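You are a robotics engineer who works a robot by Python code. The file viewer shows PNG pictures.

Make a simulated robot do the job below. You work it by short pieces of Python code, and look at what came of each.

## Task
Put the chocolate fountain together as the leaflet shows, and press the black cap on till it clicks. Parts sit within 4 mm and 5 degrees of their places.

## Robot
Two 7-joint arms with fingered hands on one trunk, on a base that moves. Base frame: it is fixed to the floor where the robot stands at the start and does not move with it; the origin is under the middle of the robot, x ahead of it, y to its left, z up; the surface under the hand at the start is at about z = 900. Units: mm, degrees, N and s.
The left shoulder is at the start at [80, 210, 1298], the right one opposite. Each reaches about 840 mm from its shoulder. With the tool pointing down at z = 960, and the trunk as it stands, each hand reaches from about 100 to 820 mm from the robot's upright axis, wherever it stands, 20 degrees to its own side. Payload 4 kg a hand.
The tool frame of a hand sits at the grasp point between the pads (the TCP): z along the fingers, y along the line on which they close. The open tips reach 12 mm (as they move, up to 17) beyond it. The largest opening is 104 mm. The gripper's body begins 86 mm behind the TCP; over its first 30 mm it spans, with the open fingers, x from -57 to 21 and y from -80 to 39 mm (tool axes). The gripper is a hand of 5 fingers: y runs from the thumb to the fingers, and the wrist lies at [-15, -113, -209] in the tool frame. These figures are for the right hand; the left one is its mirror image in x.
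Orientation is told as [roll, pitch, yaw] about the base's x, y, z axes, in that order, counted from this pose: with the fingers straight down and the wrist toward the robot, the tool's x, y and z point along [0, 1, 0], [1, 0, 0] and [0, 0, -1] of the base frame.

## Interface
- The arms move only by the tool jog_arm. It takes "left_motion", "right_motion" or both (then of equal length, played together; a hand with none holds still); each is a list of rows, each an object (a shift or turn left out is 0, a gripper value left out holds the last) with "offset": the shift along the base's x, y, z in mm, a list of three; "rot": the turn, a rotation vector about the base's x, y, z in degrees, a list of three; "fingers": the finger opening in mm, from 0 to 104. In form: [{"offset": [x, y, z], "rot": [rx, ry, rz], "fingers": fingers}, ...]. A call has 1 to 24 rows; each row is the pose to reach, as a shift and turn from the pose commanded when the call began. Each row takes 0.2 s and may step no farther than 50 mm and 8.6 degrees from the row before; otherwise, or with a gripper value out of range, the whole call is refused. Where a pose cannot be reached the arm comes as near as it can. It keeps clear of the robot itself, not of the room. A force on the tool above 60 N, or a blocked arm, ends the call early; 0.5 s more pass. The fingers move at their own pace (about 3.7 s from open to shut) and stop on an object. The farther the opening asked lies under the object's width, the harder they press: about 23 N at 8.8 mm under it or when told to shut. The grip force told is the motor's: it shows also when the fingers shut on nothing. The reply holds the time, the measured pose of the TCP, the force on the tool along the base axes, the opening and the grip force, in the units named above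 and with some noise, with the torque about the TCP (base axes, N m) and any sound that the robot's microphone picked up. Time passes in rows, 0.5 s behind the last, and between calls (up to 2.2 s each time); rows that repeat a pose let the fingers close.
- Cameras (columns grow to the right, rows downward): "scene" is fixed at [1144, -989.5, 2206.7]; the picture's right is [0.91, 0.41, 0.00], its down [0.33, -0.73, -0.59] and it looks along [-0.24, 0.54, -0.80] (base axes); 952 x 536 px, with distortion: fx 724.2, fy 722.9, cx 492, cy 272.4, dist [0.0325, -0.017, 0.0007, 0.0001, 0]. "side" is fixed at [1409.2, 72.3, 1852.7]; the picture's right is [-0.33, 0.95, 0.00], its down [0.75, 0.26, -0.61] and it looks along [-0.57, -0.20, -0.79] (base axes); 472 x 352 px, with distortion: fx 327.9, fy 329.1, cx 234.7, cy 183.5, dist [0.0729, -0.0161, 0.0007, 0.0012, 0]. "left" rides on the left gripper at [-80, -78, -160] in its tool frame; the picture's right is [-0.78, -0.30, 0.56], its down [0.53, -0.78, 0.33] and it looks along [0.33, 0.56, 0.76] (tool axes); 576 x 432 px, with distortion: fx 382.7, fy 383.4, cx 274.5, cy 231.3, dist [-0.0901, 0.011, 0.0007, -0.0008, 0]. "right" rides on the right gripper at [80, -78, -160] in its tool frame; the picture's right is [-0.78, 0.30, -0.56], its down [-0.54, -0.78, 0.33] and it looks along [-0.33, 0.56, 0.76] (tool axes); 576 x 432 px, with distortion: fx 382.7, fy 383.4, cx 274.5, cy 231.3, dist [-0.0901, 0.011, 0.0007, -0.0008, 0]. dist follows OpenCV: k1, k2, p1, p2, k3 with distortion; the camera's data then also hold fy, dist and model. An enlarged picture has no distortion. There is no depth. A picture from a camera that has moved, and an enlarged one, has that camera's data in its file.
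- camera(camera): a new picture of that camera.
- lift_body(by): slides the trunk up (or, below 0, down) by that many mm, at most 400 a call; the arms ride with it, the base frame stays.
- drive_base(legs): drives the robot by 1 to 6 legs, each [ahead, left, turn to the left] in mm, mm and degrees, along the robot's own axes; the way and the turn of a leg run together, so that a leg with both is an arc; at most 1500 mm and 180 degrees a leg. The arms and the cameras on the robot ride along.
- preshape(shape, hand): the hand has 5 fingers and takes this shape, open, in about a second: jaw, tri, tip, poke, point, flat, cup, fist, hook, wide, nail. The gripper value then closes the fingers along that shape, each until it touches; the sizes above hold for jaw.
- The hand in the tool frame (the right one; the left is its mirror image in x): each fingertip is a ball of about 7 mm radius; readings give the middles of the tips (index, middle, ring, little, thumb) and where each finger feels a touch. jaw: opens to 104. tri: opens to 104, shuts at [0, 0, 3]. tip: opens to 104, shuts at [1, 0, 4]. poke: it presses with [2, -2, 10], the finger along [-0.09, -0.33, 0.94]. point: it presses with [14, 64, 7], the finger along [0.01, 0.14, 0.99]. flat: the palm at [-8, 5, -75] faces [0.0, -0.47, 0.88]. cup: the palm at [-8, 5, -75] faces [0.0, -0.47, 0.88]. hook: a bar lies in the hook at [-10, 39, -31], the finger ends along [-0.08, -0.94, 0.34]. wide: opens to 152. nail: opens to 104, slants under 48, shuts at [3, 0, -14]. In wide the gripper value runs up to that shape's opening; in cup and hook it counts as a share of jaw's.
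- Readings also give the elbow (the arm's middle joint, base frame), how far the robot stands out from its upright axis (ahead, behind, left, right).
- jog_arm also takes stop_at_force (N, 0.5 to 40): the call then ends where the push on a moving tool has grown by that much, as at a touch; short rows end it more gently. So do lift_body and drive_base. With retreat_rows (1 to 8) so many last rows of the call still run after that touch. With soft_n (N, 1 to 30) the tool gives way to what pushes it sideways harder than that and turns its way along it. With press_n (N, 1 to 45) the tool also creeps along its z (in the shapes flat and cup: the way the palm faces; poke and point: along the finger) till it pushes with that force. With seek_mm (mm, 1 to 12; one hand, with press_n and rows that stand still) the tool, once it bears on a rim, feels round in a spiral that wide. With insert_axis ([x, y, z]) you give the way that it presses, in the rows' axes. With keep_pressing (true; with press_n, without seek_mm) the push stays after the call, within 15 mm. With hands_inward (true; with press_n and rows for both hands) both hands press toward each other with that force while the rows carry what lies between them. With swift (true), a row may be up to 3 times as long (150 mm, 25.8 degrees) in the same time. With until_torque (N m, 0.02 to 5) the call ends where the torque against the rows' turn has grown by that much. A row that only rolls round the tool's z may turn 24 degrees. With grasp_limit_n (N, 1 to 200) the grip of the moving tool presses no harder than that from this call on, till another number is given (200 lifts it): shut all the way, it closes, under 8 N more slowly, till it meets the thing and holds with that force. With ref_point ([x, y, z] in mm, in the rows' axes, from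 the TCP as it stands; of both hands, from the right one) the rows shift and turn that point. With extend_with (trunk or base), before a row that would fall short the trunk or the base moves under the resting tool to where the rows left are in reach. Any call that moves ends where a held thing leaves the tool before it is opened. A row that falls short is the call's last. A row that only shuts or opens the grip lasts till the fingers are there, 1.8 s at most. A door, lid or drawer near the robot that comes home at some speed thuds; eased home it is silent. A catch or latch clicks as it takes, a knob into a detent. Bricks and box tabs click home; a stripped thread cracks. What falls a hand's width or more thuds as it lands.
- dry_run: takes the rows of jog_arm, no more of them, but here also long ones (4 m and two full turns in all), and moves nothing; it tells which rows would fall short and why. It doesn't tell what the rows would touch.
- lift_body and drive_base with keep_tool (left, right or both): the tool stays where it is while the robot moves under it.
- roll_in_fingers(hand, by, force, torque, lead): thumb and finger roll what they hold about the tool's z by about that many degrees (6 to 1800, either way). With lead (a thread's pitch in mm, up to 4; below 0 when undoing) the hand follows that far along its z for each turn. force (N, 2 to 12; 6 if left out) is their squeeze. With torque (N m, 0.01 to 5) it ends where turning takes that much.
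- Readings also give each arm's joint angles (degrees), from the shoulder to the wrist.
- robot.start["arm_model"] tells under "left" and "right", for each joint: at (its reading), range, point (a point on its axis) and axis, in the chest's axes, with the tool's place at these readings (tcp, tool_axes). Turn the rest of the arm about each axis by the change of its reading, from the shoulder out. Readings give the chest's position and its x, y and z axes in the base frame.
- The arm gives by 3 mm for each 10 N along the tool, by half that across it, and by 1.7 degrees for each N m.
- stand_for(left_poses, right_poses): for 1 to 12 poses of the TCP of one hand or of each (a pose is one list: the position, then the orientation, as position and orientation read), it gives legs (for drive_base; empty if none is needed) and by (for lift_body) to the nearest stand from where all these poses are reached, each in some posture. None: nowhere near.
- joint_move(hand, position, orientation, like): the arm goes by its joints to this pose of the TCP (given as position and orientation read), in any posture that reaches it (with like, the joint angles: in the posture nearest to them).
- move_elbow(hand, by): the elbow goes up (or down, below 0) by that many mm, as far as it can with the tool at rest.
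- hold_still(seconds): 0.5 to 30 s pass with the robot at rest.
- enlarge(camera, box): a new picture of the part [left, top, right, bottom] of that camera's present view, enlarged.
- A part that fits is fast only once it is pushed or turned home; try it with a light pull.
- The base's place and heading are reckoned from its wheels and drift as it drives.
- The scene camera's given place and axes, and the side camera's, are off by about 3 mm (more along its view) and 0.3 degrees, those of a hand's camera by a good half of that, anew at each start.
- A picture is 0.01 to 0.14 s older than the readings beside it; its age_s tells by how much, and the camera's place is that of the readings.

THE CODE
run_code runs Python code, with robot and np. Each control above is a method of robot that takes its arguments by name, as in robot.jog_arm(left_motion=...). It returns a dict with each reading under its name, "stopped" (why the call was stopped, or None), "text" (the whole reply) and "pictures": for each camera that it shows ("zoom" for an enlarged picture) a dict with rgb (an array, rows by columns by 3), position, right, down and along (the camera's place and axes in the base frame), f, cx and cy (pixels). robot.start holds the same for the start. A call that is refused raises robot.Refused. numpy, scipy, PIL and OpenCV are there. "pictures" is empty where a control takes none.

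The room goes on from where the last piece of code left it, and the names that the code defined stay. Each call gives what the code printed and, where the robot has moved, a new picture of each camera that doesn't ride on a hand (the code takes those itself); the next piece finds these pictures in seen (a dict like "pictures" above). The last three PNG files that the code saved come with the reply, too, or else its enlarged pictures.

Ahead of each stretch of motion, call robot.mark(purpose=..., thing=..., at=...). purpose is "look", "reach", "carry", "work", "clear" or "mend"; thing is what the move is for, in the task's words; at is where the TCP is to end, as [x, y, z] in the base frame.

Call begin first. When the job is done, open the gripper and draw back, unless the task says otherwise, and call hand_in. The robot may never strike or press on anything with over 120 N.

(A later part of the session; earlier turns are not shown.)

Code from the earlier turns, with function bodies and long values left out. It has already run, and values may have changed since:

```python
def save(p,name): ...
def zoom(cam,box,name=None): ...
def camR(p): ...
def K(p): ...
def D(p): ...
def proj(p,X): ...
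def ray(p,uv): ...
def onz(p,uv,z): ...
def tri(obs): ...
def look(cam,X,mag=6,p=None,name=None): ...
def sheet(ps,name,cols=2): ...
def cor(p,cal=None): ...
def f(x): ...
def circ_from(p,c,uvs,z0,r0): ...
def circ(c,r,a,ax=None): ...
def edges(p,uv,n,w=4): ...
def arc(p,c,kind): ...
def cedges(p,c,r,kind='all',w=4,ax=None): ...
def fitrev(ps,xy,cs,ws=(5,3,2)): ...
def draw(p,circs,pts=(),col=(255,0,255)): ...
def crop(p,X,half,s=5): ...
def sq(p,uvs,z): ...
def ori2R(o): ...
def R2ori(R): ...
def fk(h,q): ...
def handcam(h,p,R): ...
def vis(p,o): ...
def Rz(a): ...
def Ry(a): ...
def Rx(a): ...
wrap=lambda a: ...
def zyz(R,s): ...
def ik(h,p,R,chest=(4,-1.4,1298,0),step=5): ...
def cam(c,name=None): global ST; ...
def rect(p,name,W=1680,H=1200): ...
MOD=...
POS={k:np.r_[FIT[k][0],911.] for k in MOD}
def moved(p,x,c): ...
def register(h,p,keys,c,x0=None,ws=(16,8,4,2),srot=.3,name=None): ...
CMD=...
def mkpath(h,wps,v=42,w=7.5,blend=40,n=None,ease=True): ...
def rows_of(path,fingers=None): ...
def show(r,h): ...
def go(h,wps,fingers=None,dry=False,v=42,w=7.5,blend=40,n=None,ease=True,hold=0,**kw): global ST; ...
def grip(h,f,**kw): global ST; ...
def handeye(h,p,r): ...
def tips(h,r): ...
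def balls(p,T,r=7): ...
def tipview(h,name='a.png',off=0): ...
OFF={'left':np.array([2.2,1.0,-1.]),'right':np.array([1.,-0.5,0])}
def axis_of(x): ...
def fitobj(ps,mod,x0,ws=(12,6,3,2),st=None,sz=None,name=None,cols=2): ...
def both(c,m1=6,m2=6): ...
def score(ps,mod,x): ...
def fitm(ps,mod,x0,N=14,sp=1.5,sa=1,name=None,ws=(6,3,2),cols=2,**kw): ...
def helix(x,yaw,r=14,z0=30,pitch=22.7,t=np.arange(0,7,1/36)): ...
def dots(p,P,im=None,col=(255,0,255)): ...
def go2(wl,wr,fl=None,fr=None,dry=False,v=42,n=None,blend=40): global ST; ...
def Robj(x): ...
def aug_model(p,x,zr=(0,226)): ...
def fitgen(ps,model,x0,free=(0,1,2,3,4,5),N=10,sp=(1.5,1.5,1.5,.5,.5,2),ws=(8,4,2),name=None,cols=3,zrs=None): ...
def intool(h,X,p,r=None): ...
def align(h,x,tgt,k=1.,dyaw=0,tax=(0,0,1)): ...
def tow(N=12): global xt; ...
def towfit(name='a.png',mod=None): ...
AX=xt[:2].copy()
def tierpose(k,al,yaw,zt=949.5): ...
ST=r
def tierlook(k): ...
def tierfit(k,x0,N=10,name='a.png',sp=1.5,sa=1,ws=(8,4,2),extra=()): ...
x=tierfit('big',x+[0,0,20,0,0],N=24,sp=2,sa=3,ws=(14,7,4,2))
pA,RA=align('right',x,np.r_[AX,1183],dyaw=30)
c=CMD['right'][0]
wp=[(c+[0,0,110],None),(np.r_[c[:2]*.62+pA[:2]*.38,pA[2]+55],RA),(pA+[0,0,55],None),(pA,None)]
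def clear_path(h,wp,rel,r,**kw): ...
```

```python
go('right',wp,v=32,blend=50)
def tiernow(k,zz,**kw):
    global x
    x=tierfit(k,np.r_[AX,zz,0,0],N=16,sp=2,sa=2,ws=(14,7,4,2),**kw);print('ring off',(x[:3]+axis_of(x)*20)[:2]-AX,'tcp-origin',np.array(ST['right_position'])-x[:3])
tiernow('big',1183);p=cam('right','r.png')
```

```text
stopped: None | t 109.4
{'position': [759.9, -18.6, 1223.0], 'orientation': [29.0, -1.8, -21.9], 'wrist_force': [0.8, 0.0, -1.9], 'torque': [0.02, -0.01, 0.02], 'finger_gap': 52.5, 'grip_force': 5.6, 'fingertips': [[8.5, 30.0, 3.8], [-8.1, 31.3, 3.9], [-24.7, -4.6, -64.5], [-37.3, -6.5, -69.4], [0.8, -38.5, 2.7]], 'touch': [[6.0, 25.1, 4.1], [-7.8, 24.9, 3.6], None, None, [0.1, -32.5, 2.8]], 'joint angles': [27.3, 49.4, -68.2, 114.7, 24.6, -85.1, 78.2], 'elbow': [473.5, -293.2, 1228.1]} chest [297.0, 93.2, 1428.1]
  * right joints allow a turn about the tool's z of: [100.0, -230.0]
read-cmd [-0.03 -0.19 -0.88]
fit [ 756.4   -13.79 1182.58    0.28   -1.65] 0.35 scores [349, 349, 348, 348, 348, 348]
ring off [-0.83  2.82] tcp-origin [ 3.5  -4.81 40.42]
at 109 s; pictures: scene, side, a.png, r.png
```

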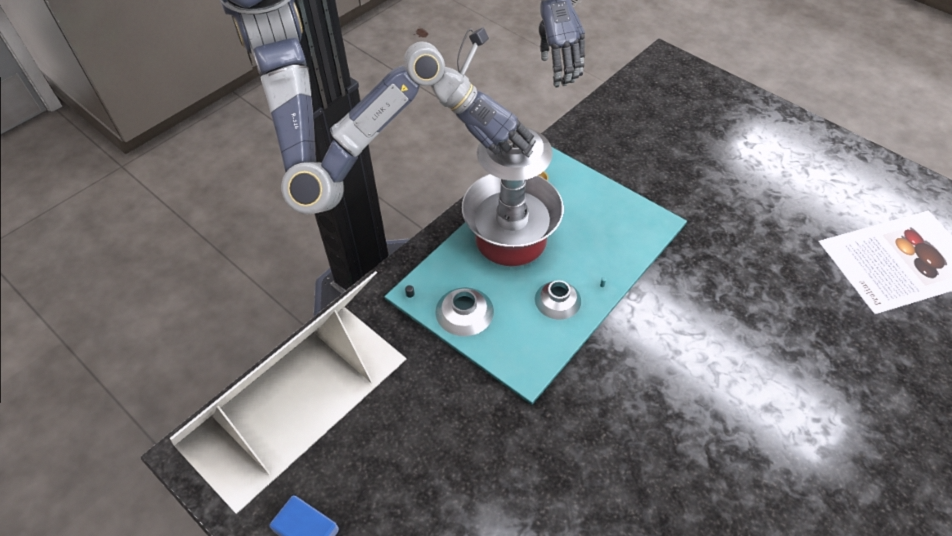

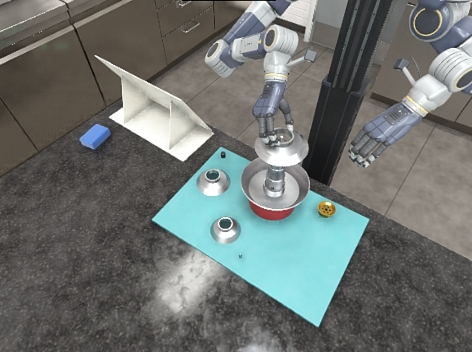

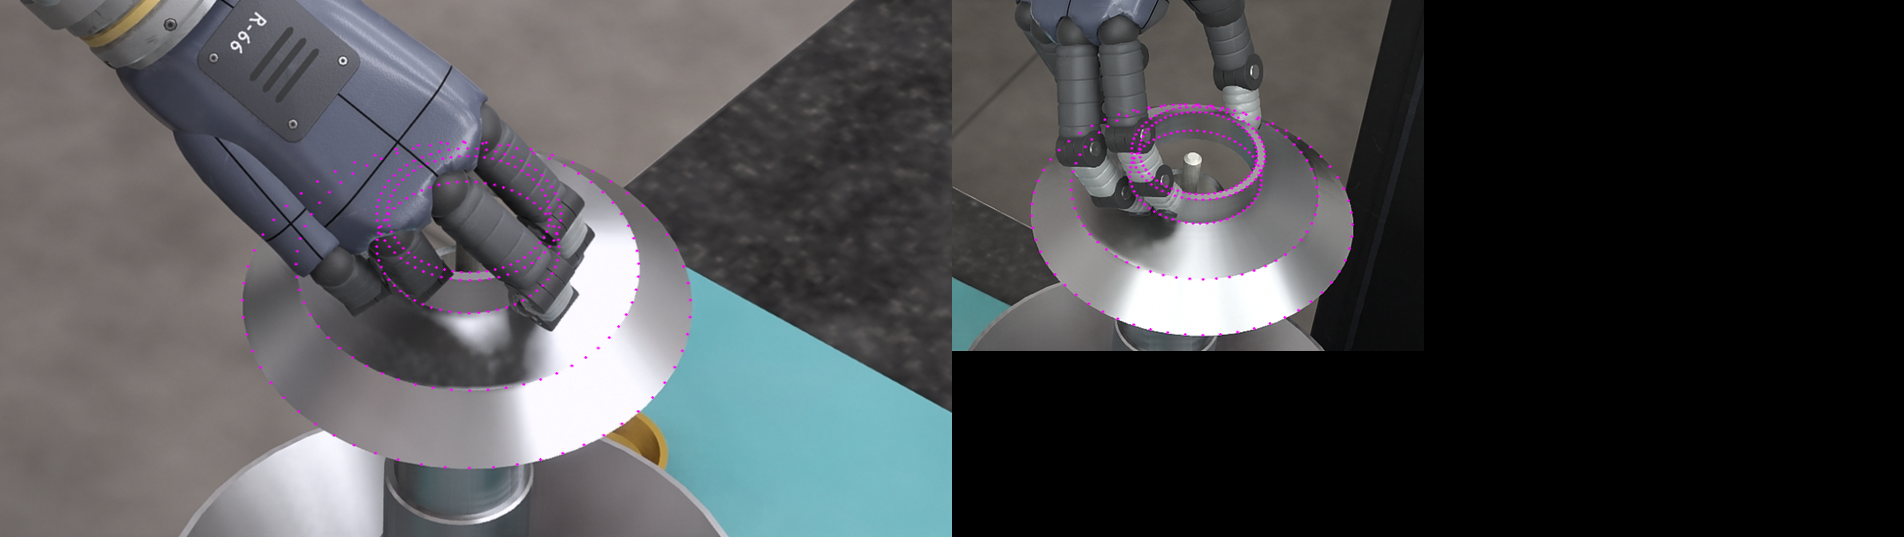

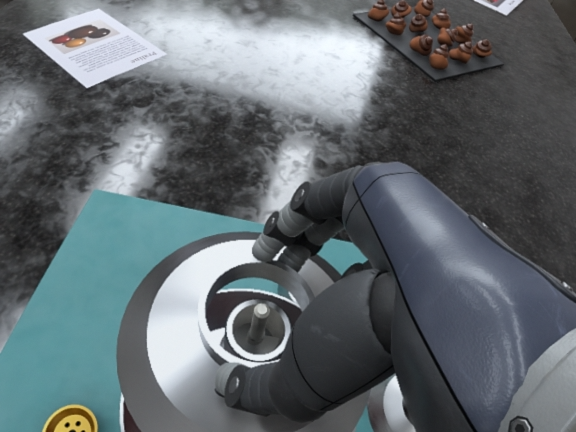

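```python
pA,RA=align('right',x,np.r_[AX,1091],k=.8)
go('right',[(pA+[0,0,72],RA),(pA,None)],v=10,blend=5,stop_at_force=2.5)
tiernow('big',ST['right_position'][2]-40.4);p=cam('right','r.png')
q=cam('left');sheet([look('left',(*AX,1160),2.2,q)]+both((*AX,1195))[::-1],'b.png',3)
```

```text
stopped: None | t 113.5
{'position': [759.5, -22.3, 1130.8], 'orientation': [28.1, -2.7, -21.9], 'wrist_force': [0.0, 0.0, -1.0], 'torque': [-0.03, -0.01, -0.02], 'finger_gap': 52.6, 'grip_force': 5.1, 'fingertips': [[8.5, 30.0, 3.8], [-8.1, 31.3, 3.9], [-24.7, -4.6, -64.5], [-37.3, -6.5, -69.4], [-0.3, -38.3, 3.1]], 'touch': [[6.4, 24.1, 3.5], [-8.1, 24.7, 4.4], None, None, [-0.7, -32.7, 3.3]], 'joint angles': [37.0, 37.4, -82.4, 109.5, 12.6, -70.5, 75.3], 'elbow': [415.1, -286.3, 1185.6]} chest [296.9, 93.3, 1428.5]
  * right joints allow a turn about the tool's z of: [110.0, -50.0]
read-cmd [-1.2  -1.43 -1.62]
fit [ 758.19  -17.8  1091.79   -0.85   -0.55] 0.28 scores [344, 343, 342, 342, 341, 341]
ring off [ 0.57 -0.8 ] tcp-origin [ 1.31 -4.5  39.01]
at 114 s; pictures: scene, side, a.png, r.png
```

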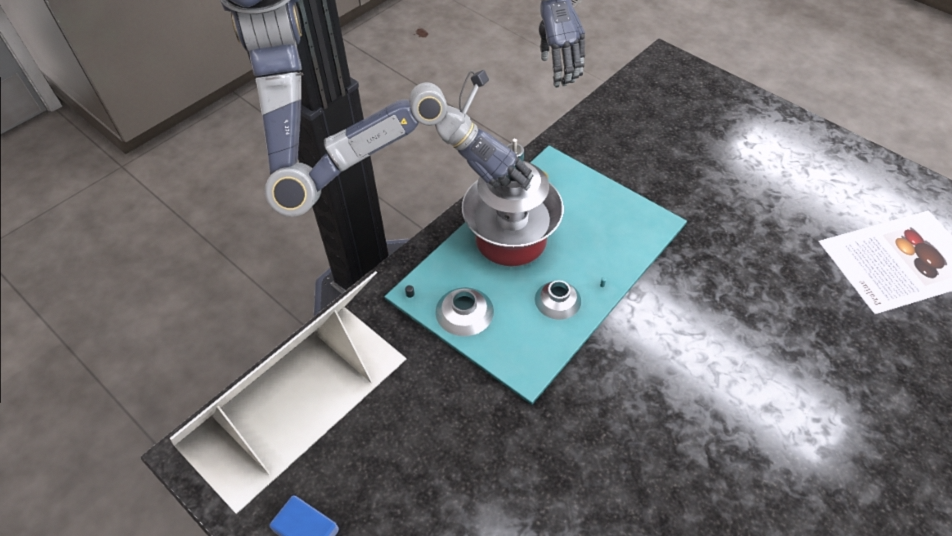

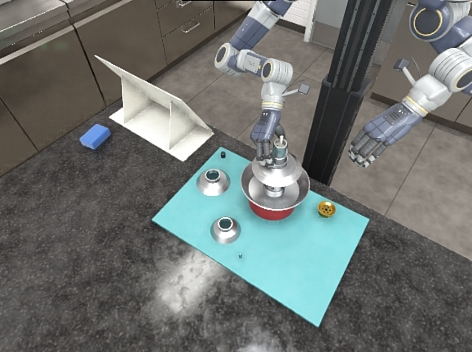

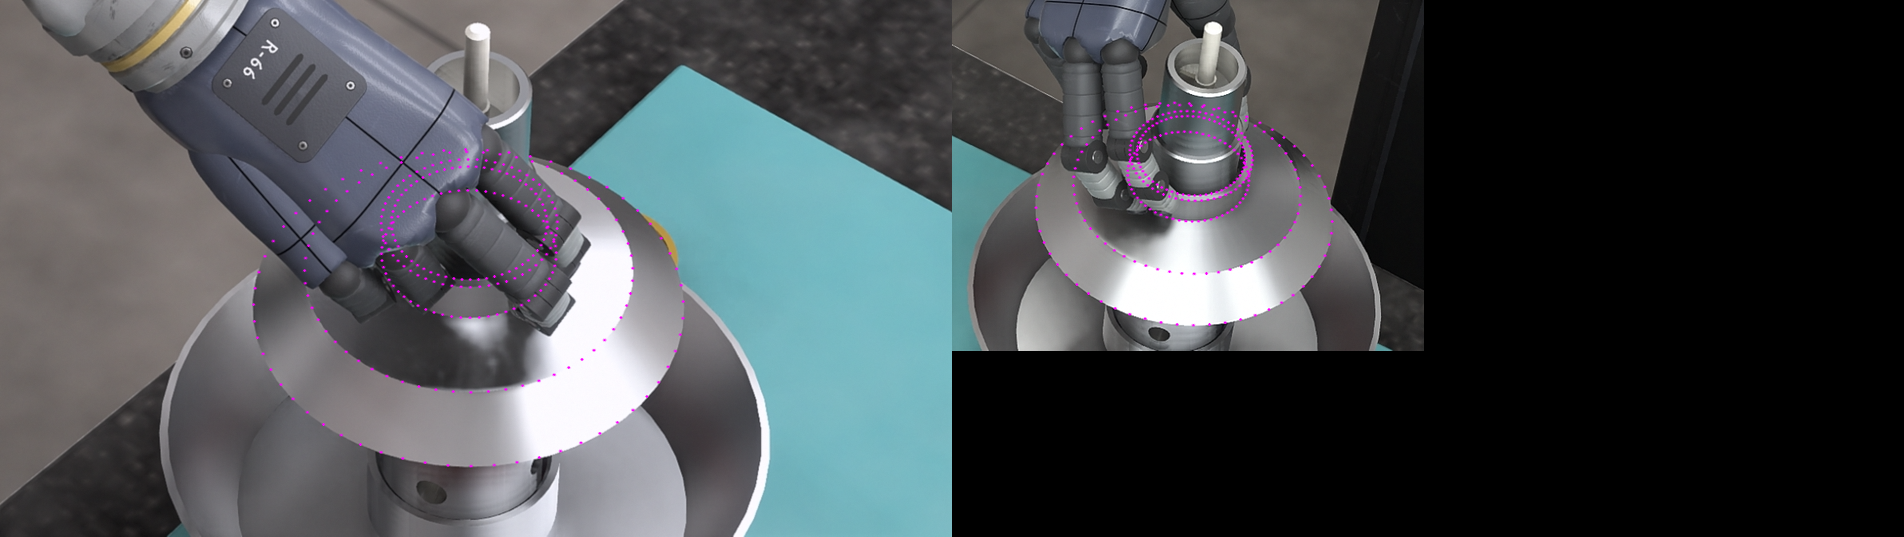

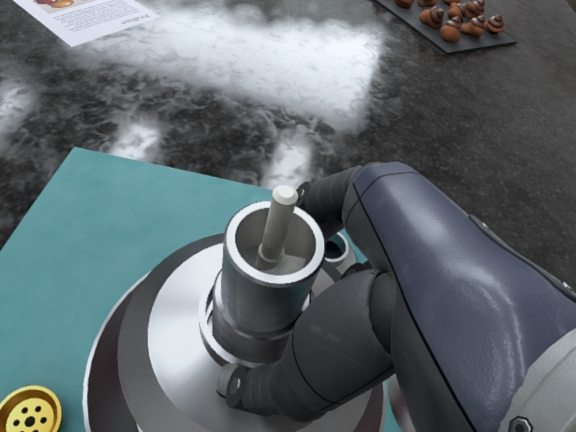

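```python
pA,RA=align('right',x,np.r_[AX,1088],k=.7)
go('right',[(pA,RA),(pA-[0,0,51.5],None)],v=4.5,blend=1,stop_at_force=3)
tiernow('big',ST['right_position'][2]-39.5);p=cam('right','r.png')
q=cam('left');look('left',(*AX,1140),2.2,q,'b.png')
```

```text
stopped: None | t 116.6
{'position': [759.7, -21.3, 1075.4], 'orientation': [27.2, -2.0, -21.8], 'wrist_force': [-0.1, -0.2, -1.4], 'torque': [-0.03, 0.04, 0.01], 'finger_gap': 52.6, 'grip_force': 5.0, 'fingertips': [[8.5, 30.0, 3.8], [-8.1, 31.3, 3.9], [-24.7, -4.6, -64.5], [-37.3, -6.5, -69.4], [-0.3, -38.3, 3.1]], 'touch': [[6.4, 25.5, 4.4], [-8.5, 25.0, 4.0], None, None, [-1.6, -33.7, 2.8]], 'joint angles': [41.3, 31.8, -88.7, 103.3, 7.0, -62.5, 74.5], 'elbow': [388.4, -270.9, 1173.0]} chest [298.1, 92.8, 1428.2]
  * right joints allow a turn about the tool's z of: [120.0, -350.0]
read-cmd [-0.53 -1.3  -1.73]
fit [ 757.5   -17.13 1035.87   -0.28    0.21] 0.46 scores [304, 304, 304, 304, 304, 303]
ring off [0.08 0.13] tcp-origin [ 2.2  -4.17 39.53]
at 117 s; pictures: scene, side, a.png, r.png, b.png
```

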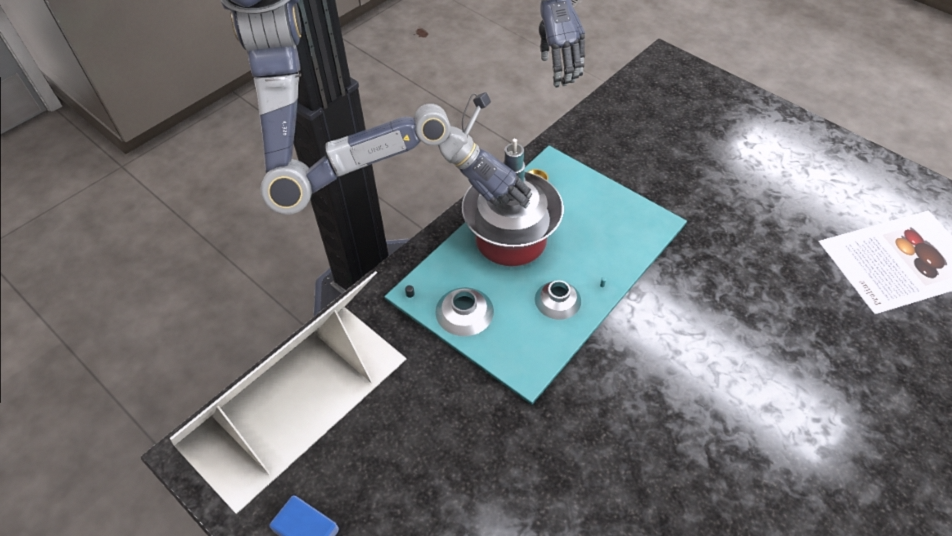

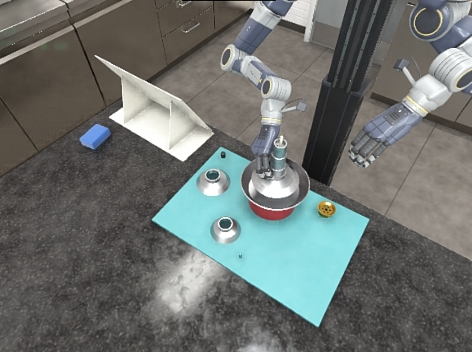

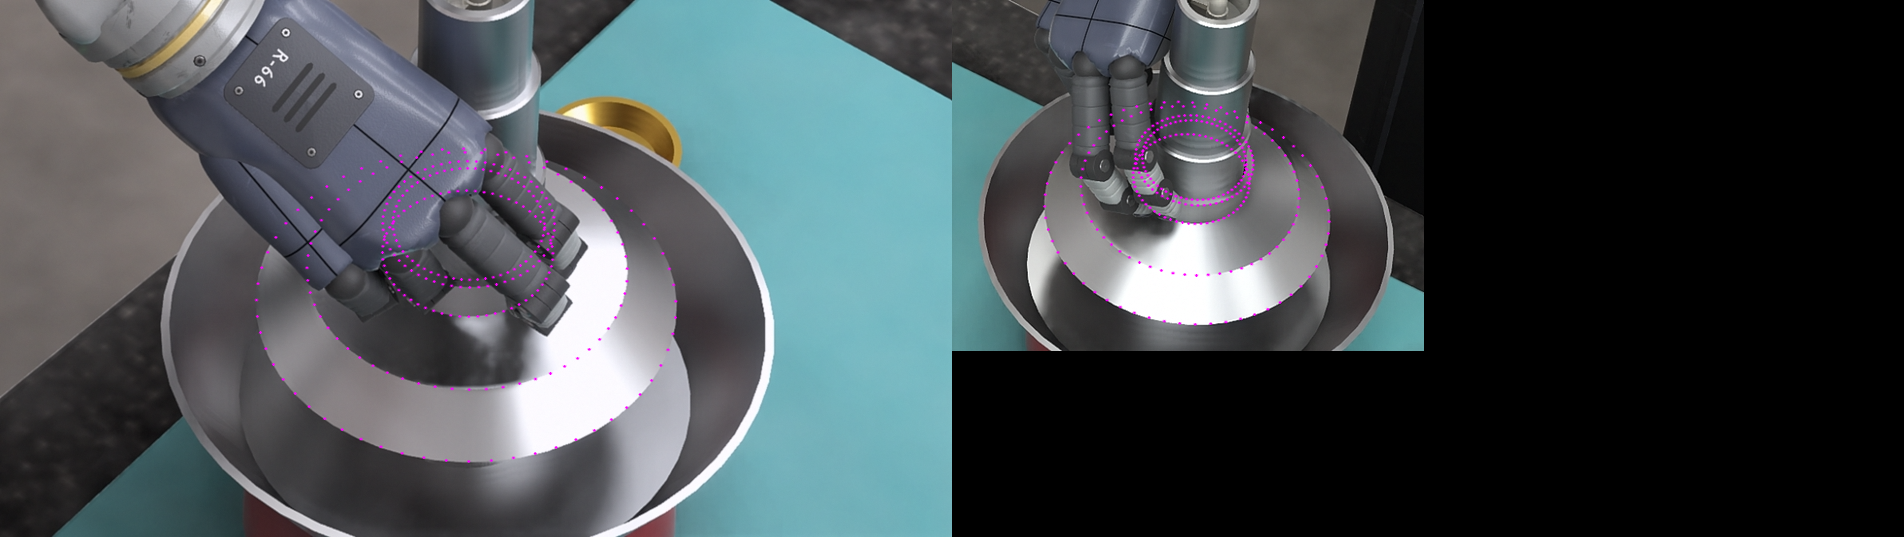

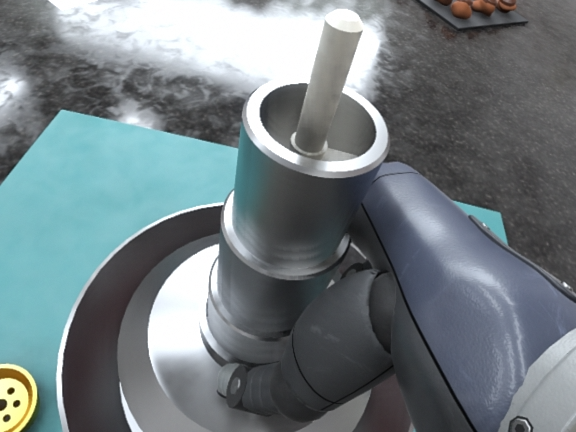

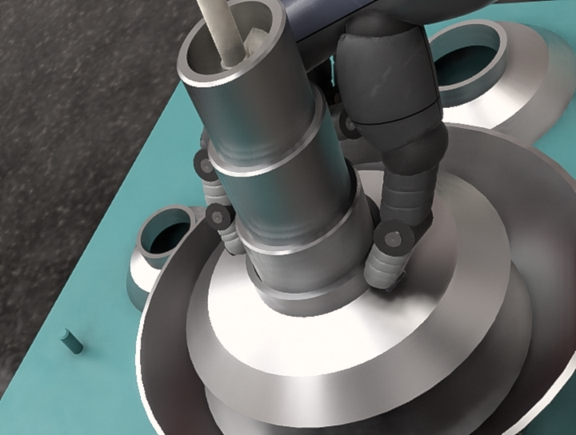

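```python
go('right',[(CMD['right'][0]-[0,0,4.5],None)],n=3,ease=False,stop_at_force=2.5)
tiernow('big',ST['right_position'][2]-39.5)
```

```text
stopped: stopped in row 3 (right hand): the force on the tool changed by as much as was asked; the commanded pose now lies on the row's line, as far along as the tool got | t 117.8
{'position': [759.1, -19.0, 1075.0], 'orientation': [27.1, -2.1, -21.7], 'wrist_force': [0.4, 0.4, -0.7], 'torque': [0.02, 0.01, 0.0], 'finger_gap': 52.7, 'grip_force': 5.4, 'fingertips': [[8.5, 30.0, 3.8], [-8.1, 31.3, 3.9], [-24.7, -4.6, -64.5], [-37.3, -6.5, -69.4], [-0.3, -38.3, 3.1]], 'touch': [[5.9, 24.7, 2.8], [-8.0, 24.6, 3.3], None, None, [-1.1, -32.9, 3.4]], 'joint angles': [41.1, 31.8, -88.6, 103.1, 7.0, -62.4, 74.5], 'elbow': [390.3, -271.1, 1172.5]} chest [297.9, 92.8, 1428.2]
  * right joints allow a turn about the tool's z of: [120.0, -350.0]
  * stopped in row 3 (right hand): the force on the tool changed by as much as was asked; the commanded pose now lies on the row's line, as far along as the tool got
fit [ 757.73  -16.81 1035.37   -0.43    0.14] 0.32 scores [319, 319, 319, 318, 318, 318]
ring off [0.26 0.43] tcp-origin [ 1.37 -2.19 39.63]
at 118 s; pictures: scene, side, a.png
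```

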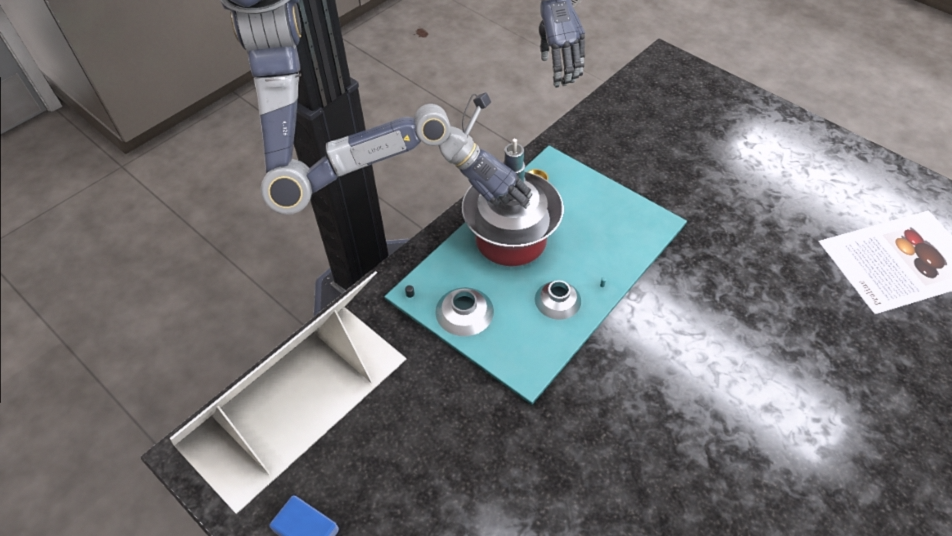

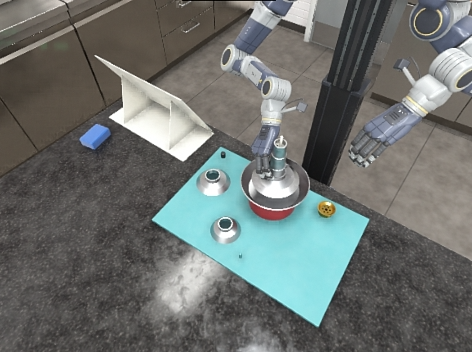

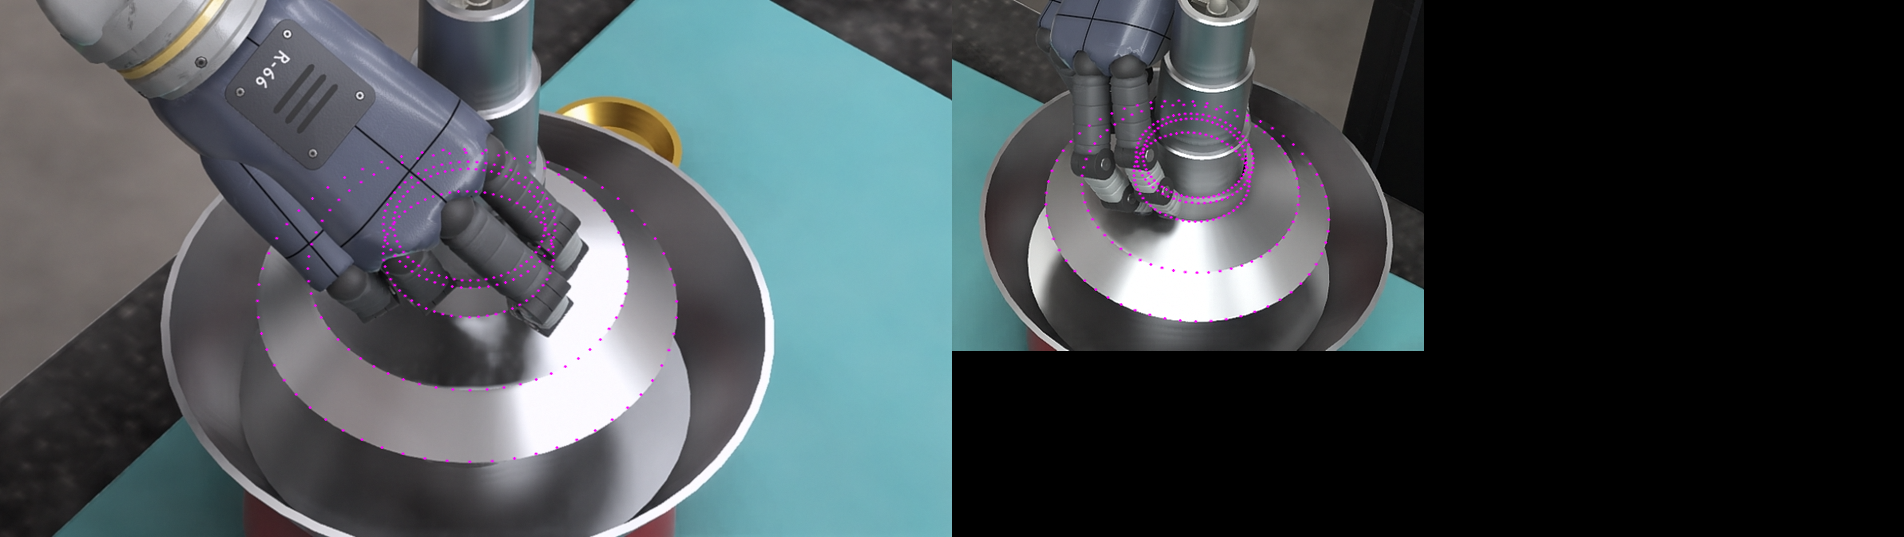

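```python
c=CMD['right'][0];G,RM=tierpose('mid',27,-50,950.3)
wp=[(c+[-18,-45,16],None),(c+[-35,-135,26],(27,0,-32)),(G+[0,0,110],RM),(G+[0,0,9],None)]
go('right',wp,v=32,blend=35,dry=True)
robot.mark(purpose='clear',thing='large tier',at=(c+[-35,-135,26]).tolist())
grip('right',76)
robot.mark(purpose='reach',thing='middle tier',at=G.tolist())
go('right',wp,v=32,blend=35)
t=tierlook('mid');print(G,tips('right',ST)+OFF['right']-POS['mid'])
tiernow('big',1035.4,name='b.png')
tipview('right',off=OFF['right'])
```

```text
12 every row is in reach
right fingertips at the last pose, as now bent (base frame): [[769.0, -259.0, 958.0], [759.0, -270.0, 951.0], [701.0, -271.0, 1004.0], [690.0, -279.0, 1003.0], [719.0, -211.0, 956.0]]
stopped: None | t 119.2
{'position': [758.6, -19.4, 1074.5], 'orientation': [27.3, -2.1, -21.8], 'wrist_force': [0.2, 0.7, 0.1], 'mean force': [0.08, 0.03, 0.02], 'torque': [0.01, -0.03, 0.0], 'finger_gap': 75.9, 'grip_force': 0.1, 'fingertips': [[9.1, 44.7, 4.6], [-8.2, 44.7, 3.9], [-24.9, -6.9, -56.3], [-36.3, -8.5, -62.9], [0.1, -46.5, 3.9]], 'joint angles': [41.4, 31.6, -88.9, 103.2, 6.9, -62.3, 74.4], 'elbow': [388.4, -269.3, 1171.9]} chest [298.0, 92.8, 1428.2]
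  * right joints allow a turn about the tool's z of: [120.0, -350.0]
stopped: None | t 122.1
{'position': [743.7, -242.2, 959.4], 'orientation': [27.0, 0.0, -49.6], 'wrist_force': [-0.4, 0.6, 0.0], 'torque': [-0.01, -0.02, 0.01], 'finger_gap': 76.2, 'grip_force': 0.0, 'fingertips': [[9.1, 44.7, 4.6], [-8.2, 44.7, 3.9], [-25.1, -6.6, -55.2], [-36.8, -8.0, -62.4], [0.1, -46.5, 3.9]], 'joint angles': [80.5, 25.1, -102.0, 87.7, 0.8, -43.0, 75.3], 'elbow': [289.2, -257.4, 1156.8]} chest [297.6, 92.4, 1428.1]
  * right joints allow a turn about the tool's z of: [150.0, -340.0]
read-cmd [ 1.01 -2.13  0.1 ]
[-1.22 -0.04 -0.49 -0.08 -0.02 -0.  ] 0.1624617573973205 [  79.48  -75.99 -159.61]
tcp world by hand cam [ 743.57 -243.96  958.33] minus reading [-0.13 -1.76 -1.07]
[ 742.69 -240.07  950.3 ] [[ 36.24 -30.31  48.43]
 [ 24.26 -40.51  41.2 ]
 [-40.89 -28.59  86.19]
 [-52.22 -36.4   87.29]
 [-29.22  33.74  44.97]]
fit [ 757.65  -16.78 1035.58   -0.08   -0.02] 0.24 scores [487, 487, 487, 487, 487, 487]
ring off [0.3  0.41] tcp-origin [ -13.95 -225.42  -76.18]
at 122 s; pictures: scene, side, b.png, a.png, h_a.png
```

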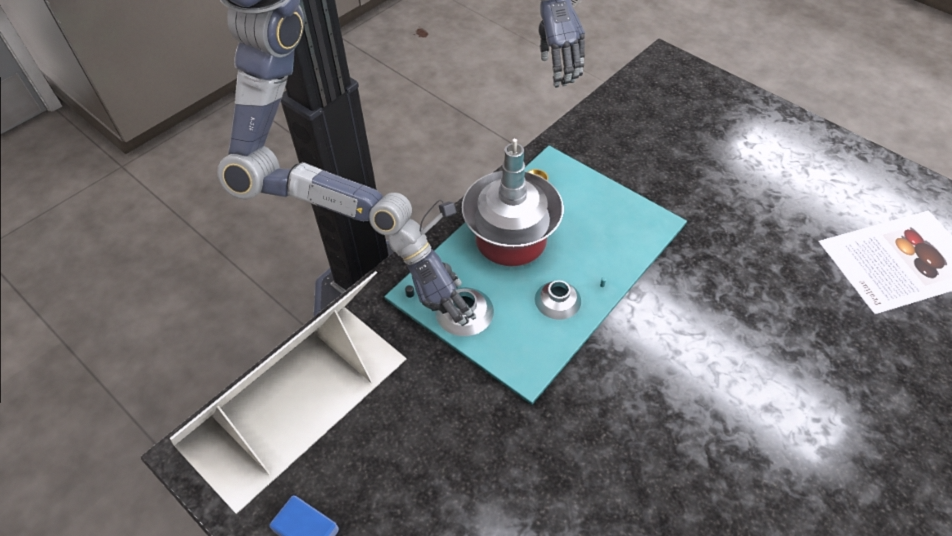

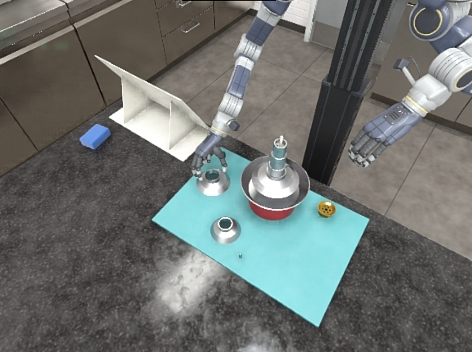

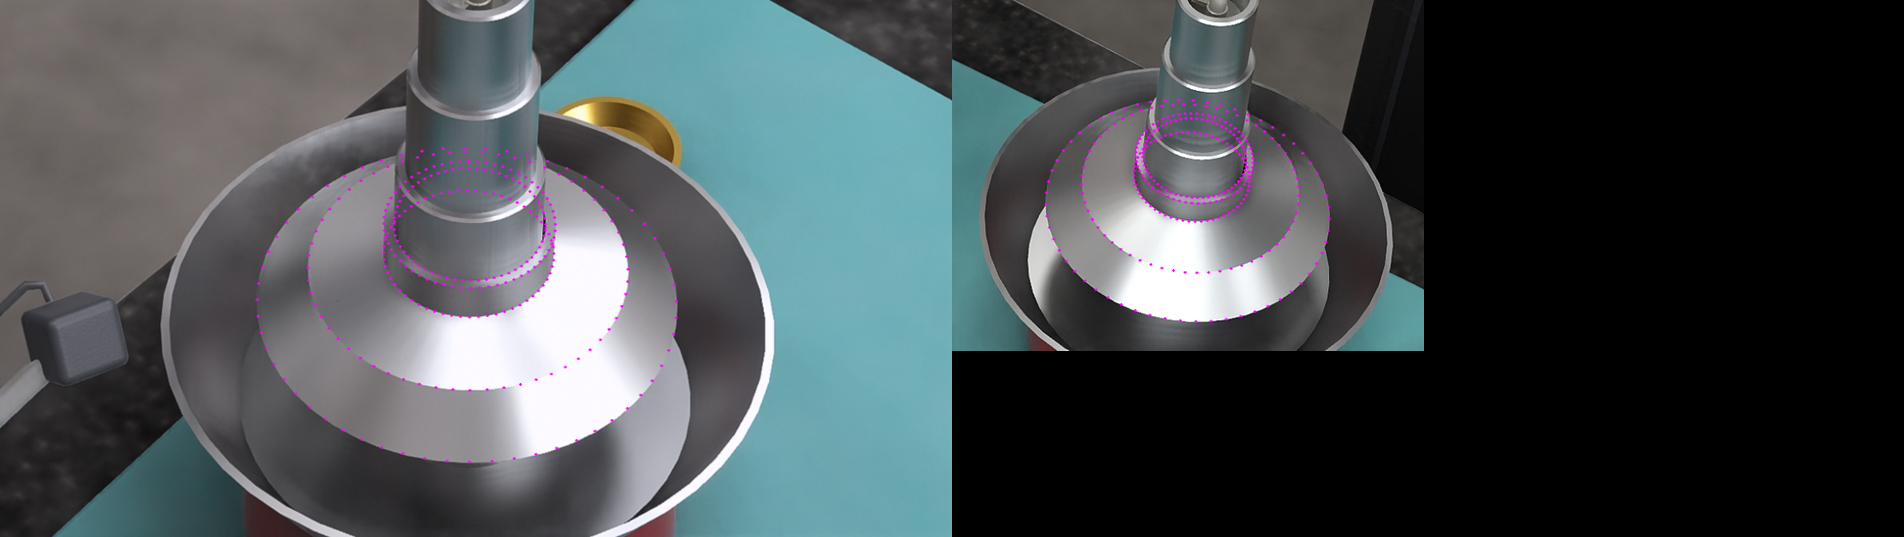

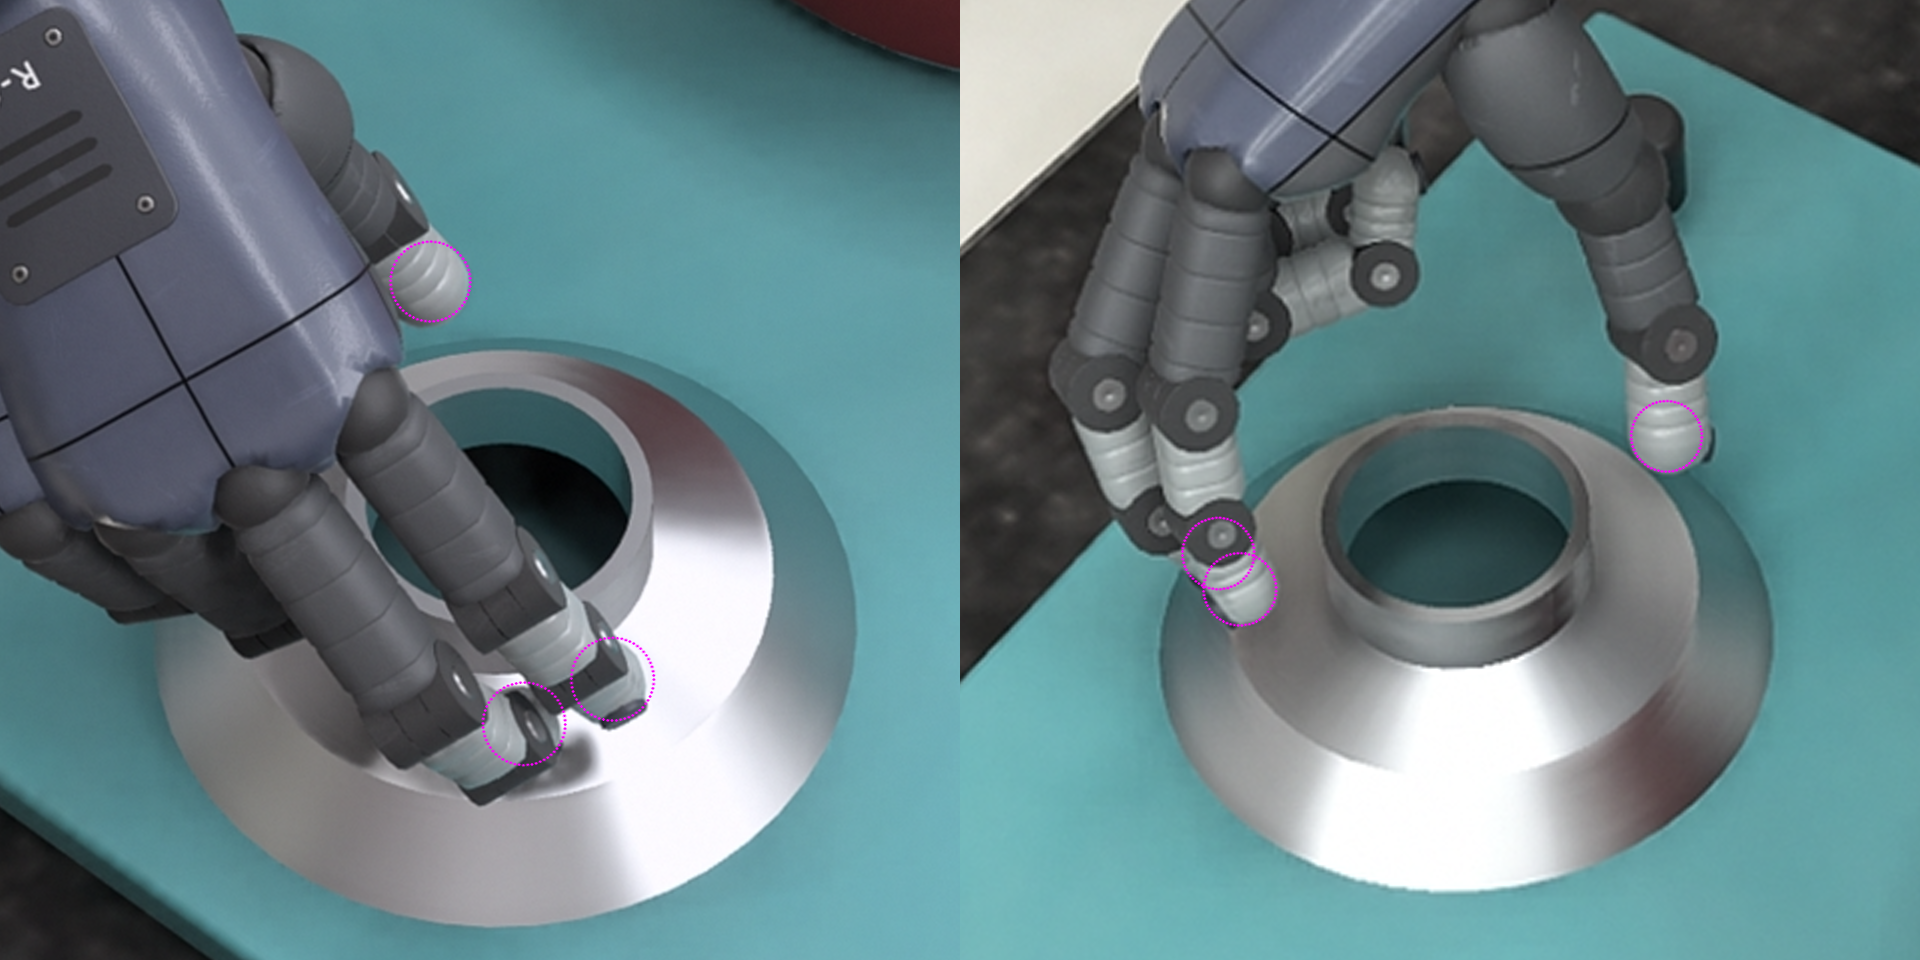

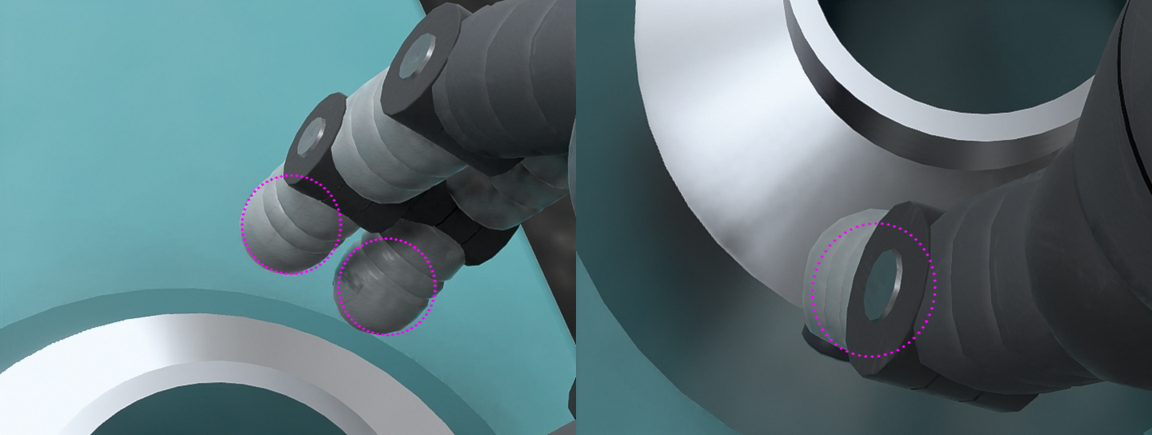

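```python
go('right',[(CMD['right'][0]+[-.2,1.3,-9.2],None)],n=2,fingers=68)
grip('right',40,grasp_limit_n=5)
x=tierfit('mid',POS['mid'],N=8,name=None)
if ST['right_touch'][0] is not None and ST['right_touch'][4] is not None:
    robot.mark(purpose='carry',thing='middle tier',at=[*AX,1124])
    go('right',[(CMD['right'][0]+[0,0,22],None)],v=11)
    x=tierfit('mid',x+[0,0,21,0,0],N=20,sp=2,sa=2,ws=(14,7,4,2))
    print('axis in tool',ori2R(ST['right_orientation']).T@axis_of(x))
```

```text
stopped: None | t 122.9
{'position': [742.4, -240.5, 950.0], 'orientation': [27.0, -0.1, -49.6], 'wrist_force': [0.4, 0.2, -0.2], 'torque': [-0.03, 0.0, 0.02], 'finger_gap': 66.2, 'grip_force': 0.0, 'fingertips': [[7.7, 39.7, 4.0], [-9.7, 39.8, 3.9], [-25.0, -7.2, -56.1], [-36.4, -7.8, -62.4], [-0.5, -40.8, 2.7]], 'joint angles': [81.2, 24.2, -102.7, 86.4, -0.4, -41.7, 75.6], 'elbow': [285.9, -256.2, 1155.4]} chest [297.6, 92.5, 1428.1]
  * right joints allow a turn about the tool's z of: [150.0, -340.0]
read-cmd [-0.09 -1.73 -0.1 ]
stopped: None | t 124.5
{'position': [742.4, -240.6, 950.5], 'orientation': [27.0, -0.2, -49.7], 'wrist_force': [0.3, -0.5, 2.2], 'mean force': [-0.23, 0.05, 1.14], 'torque': [-0.1, -0.07, 0.0], 'finger_gap': 48.7, 'grip_force': 4.8, 'fingertips': [[9.1, 29.8, 4.5], [-8.4, 31.4, 3.6], [-25.3, -6.5, -63.0], [-35.9, -6.7, -67.6], [0.5, -32.0, 2.6]], 'touch': [[7.4, 26.1, 3.1], [-11.7, 30.2, 10.7], None, None, [-0.9, -27.1, 1.9]], 'joint angles': [81.4, 24.1, -102.8, 86.4, -0.9, -41.5, 75.7], 'elbow': [283.6, -251.5, 1156.9]} chest [296.8, 92.7, 1427.7]
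  * right joints allow a turn about the tool's z of: [150.0, -340.0]
fit [ 744.64 -238.74  911.53   -0.01    0.03] 0.19 scores [579, 578, 578, 577, 576, 574]
stopped: None | t 125.5
{'position': [742.5, -240.8, 971.0], 'orientation': [26.9, 0.0, -49.7], 'wrist_force': [0.7, 0.8, -0.9], 'torque': [-0.03, 0.02, 0.01], 'finger_gap': 47.3, 'grip_force': 4.9, 'fingertips': [[8.9, 31.2, 3.8], [-8.4, 31.4, 3.6], [-25.1, -5.7, -64.2], [-37.6, -5.6, -69.8], [0.5, -32.0, 2.6]], 'touch': [[6.5, 25.8, 2.8], [-9.0, 26.4, 5.2], None, None, [-1.4, -26.1, 3.4]], 'joint angles': [81.0, 25.3, -101.8, 90.2, 1.4, -45.5, 74.5], 'elbow': [287.9, -259.3, 1157.8]} chest [297.0, 92.5, 1427.6]
  * right joints allow a turn about the tool's z of: [150.0, -340.0]
read-cmd [ 0.01 -2.03 -1.1 ]
fit [ 745.5  -238.6   932.03   -0.34   -0.77] 0.25 scores [540, 540, 539, 539, 539, 539]
axis in tool [ 0.44  0.01 -0.9 ]
at 125 s; pictures: scene, side, a.png
```

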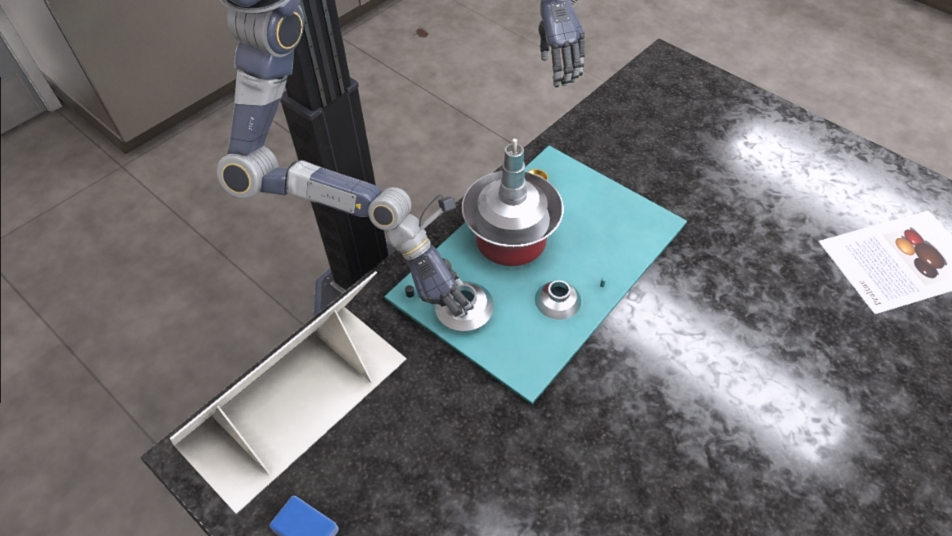

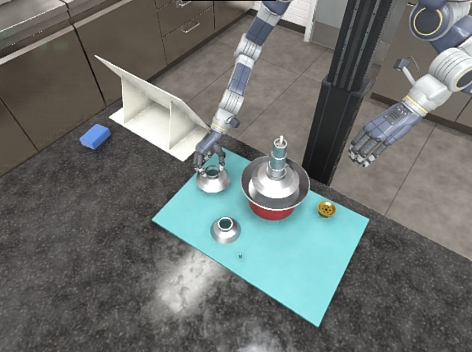

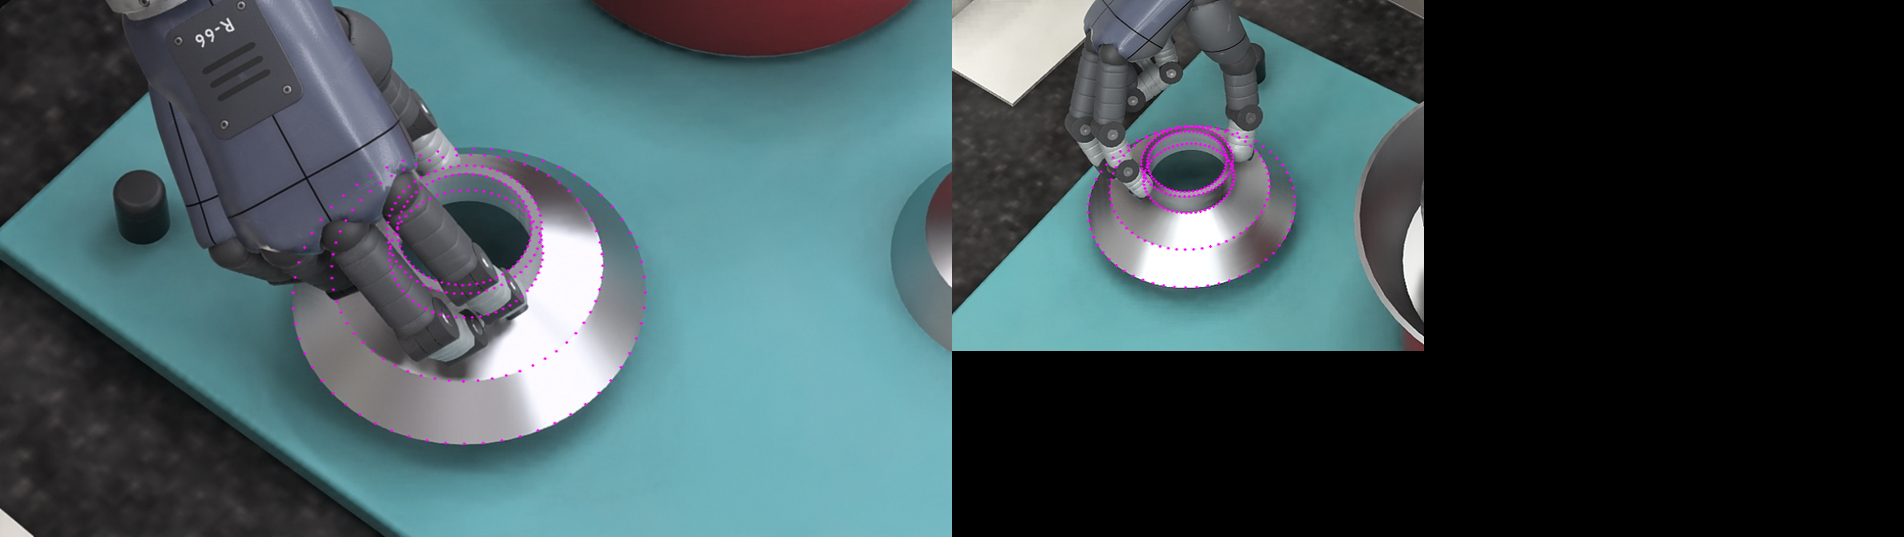

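```python
pA,RA=align('right',x,np.r_[AX,1180],dyaw=28);c=CMD['right'][0];pA=pA+[0,-1.5,0]
wp=[(c+[0,0,130],None),(np.r_[c[:2]*.72+pA[:2]*.28,pA[2]+57],RA),(pA+[0,0,57],None),(pA,None)]
clear_path('right',wp,np.r_[AX,1180]-pA,62,blend=45)
def okdry(h,wp,**kw):
    t=robot.dry_run(**{h+'_motion':rows_of(mkpath(h,wp,**kw)[0])})['text'];print(t.split('\n')[0]);return t.startswith('every row')
if okdry('right',wp,v=32,blend=45):
    go('right',wp,v=32,blend=45);tiernow('mid',1180)
```

```text
lowest rim z while crossing the tip 1236.9822556946053 lowest near bowl 1157.1404045062795
every row is in reach
stopped: None | t 129.5
{'position': [754.8, -20.4, 1217.5], 'orientation': [26.3, -0.7, -22.1], 'wrist_force': [0.4, -0.1, -0.7], 'torque': [-0.02, -0.04, -0.02], 'finger_gap': 47.3, 'grip_force': 4.8, 'fingertips': [[7.7, 31.4, 3.8], [-8.2, 31.4, 3.5], [-25.1, -5.7, -64.2], [-37.6, -5.6, -69.8], [0.9, -31.7, 2.9]], 'touch': [[7.0, 26.1, 2.8], [-7.6, 25.7, 4.9], None, None, [-0.3, -25.6, 3.0]], 'joint angles': [29.6, 60.0, -76.5, 114.0, 31.4, -83.4, 86.8], 'elbow': [488.1, -322.9, 1274.6]} chest [296.6, 92.4, 1428.9]
  * right joints allow a turn about the tool's z of: [100.0, -60.0]
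read-cmd [-0.71 -1.53 -2.6 ]
fit [ 757.11  -16.79 1179.06    0.43    0.05] 0.31 scores [388, 387, 387, 387, 387, 386]
ring off [-0.06  0.42] tcp-origin [-2.31 -3.61 38.44]
at 129 s; pictures: scene, side, a.png
```

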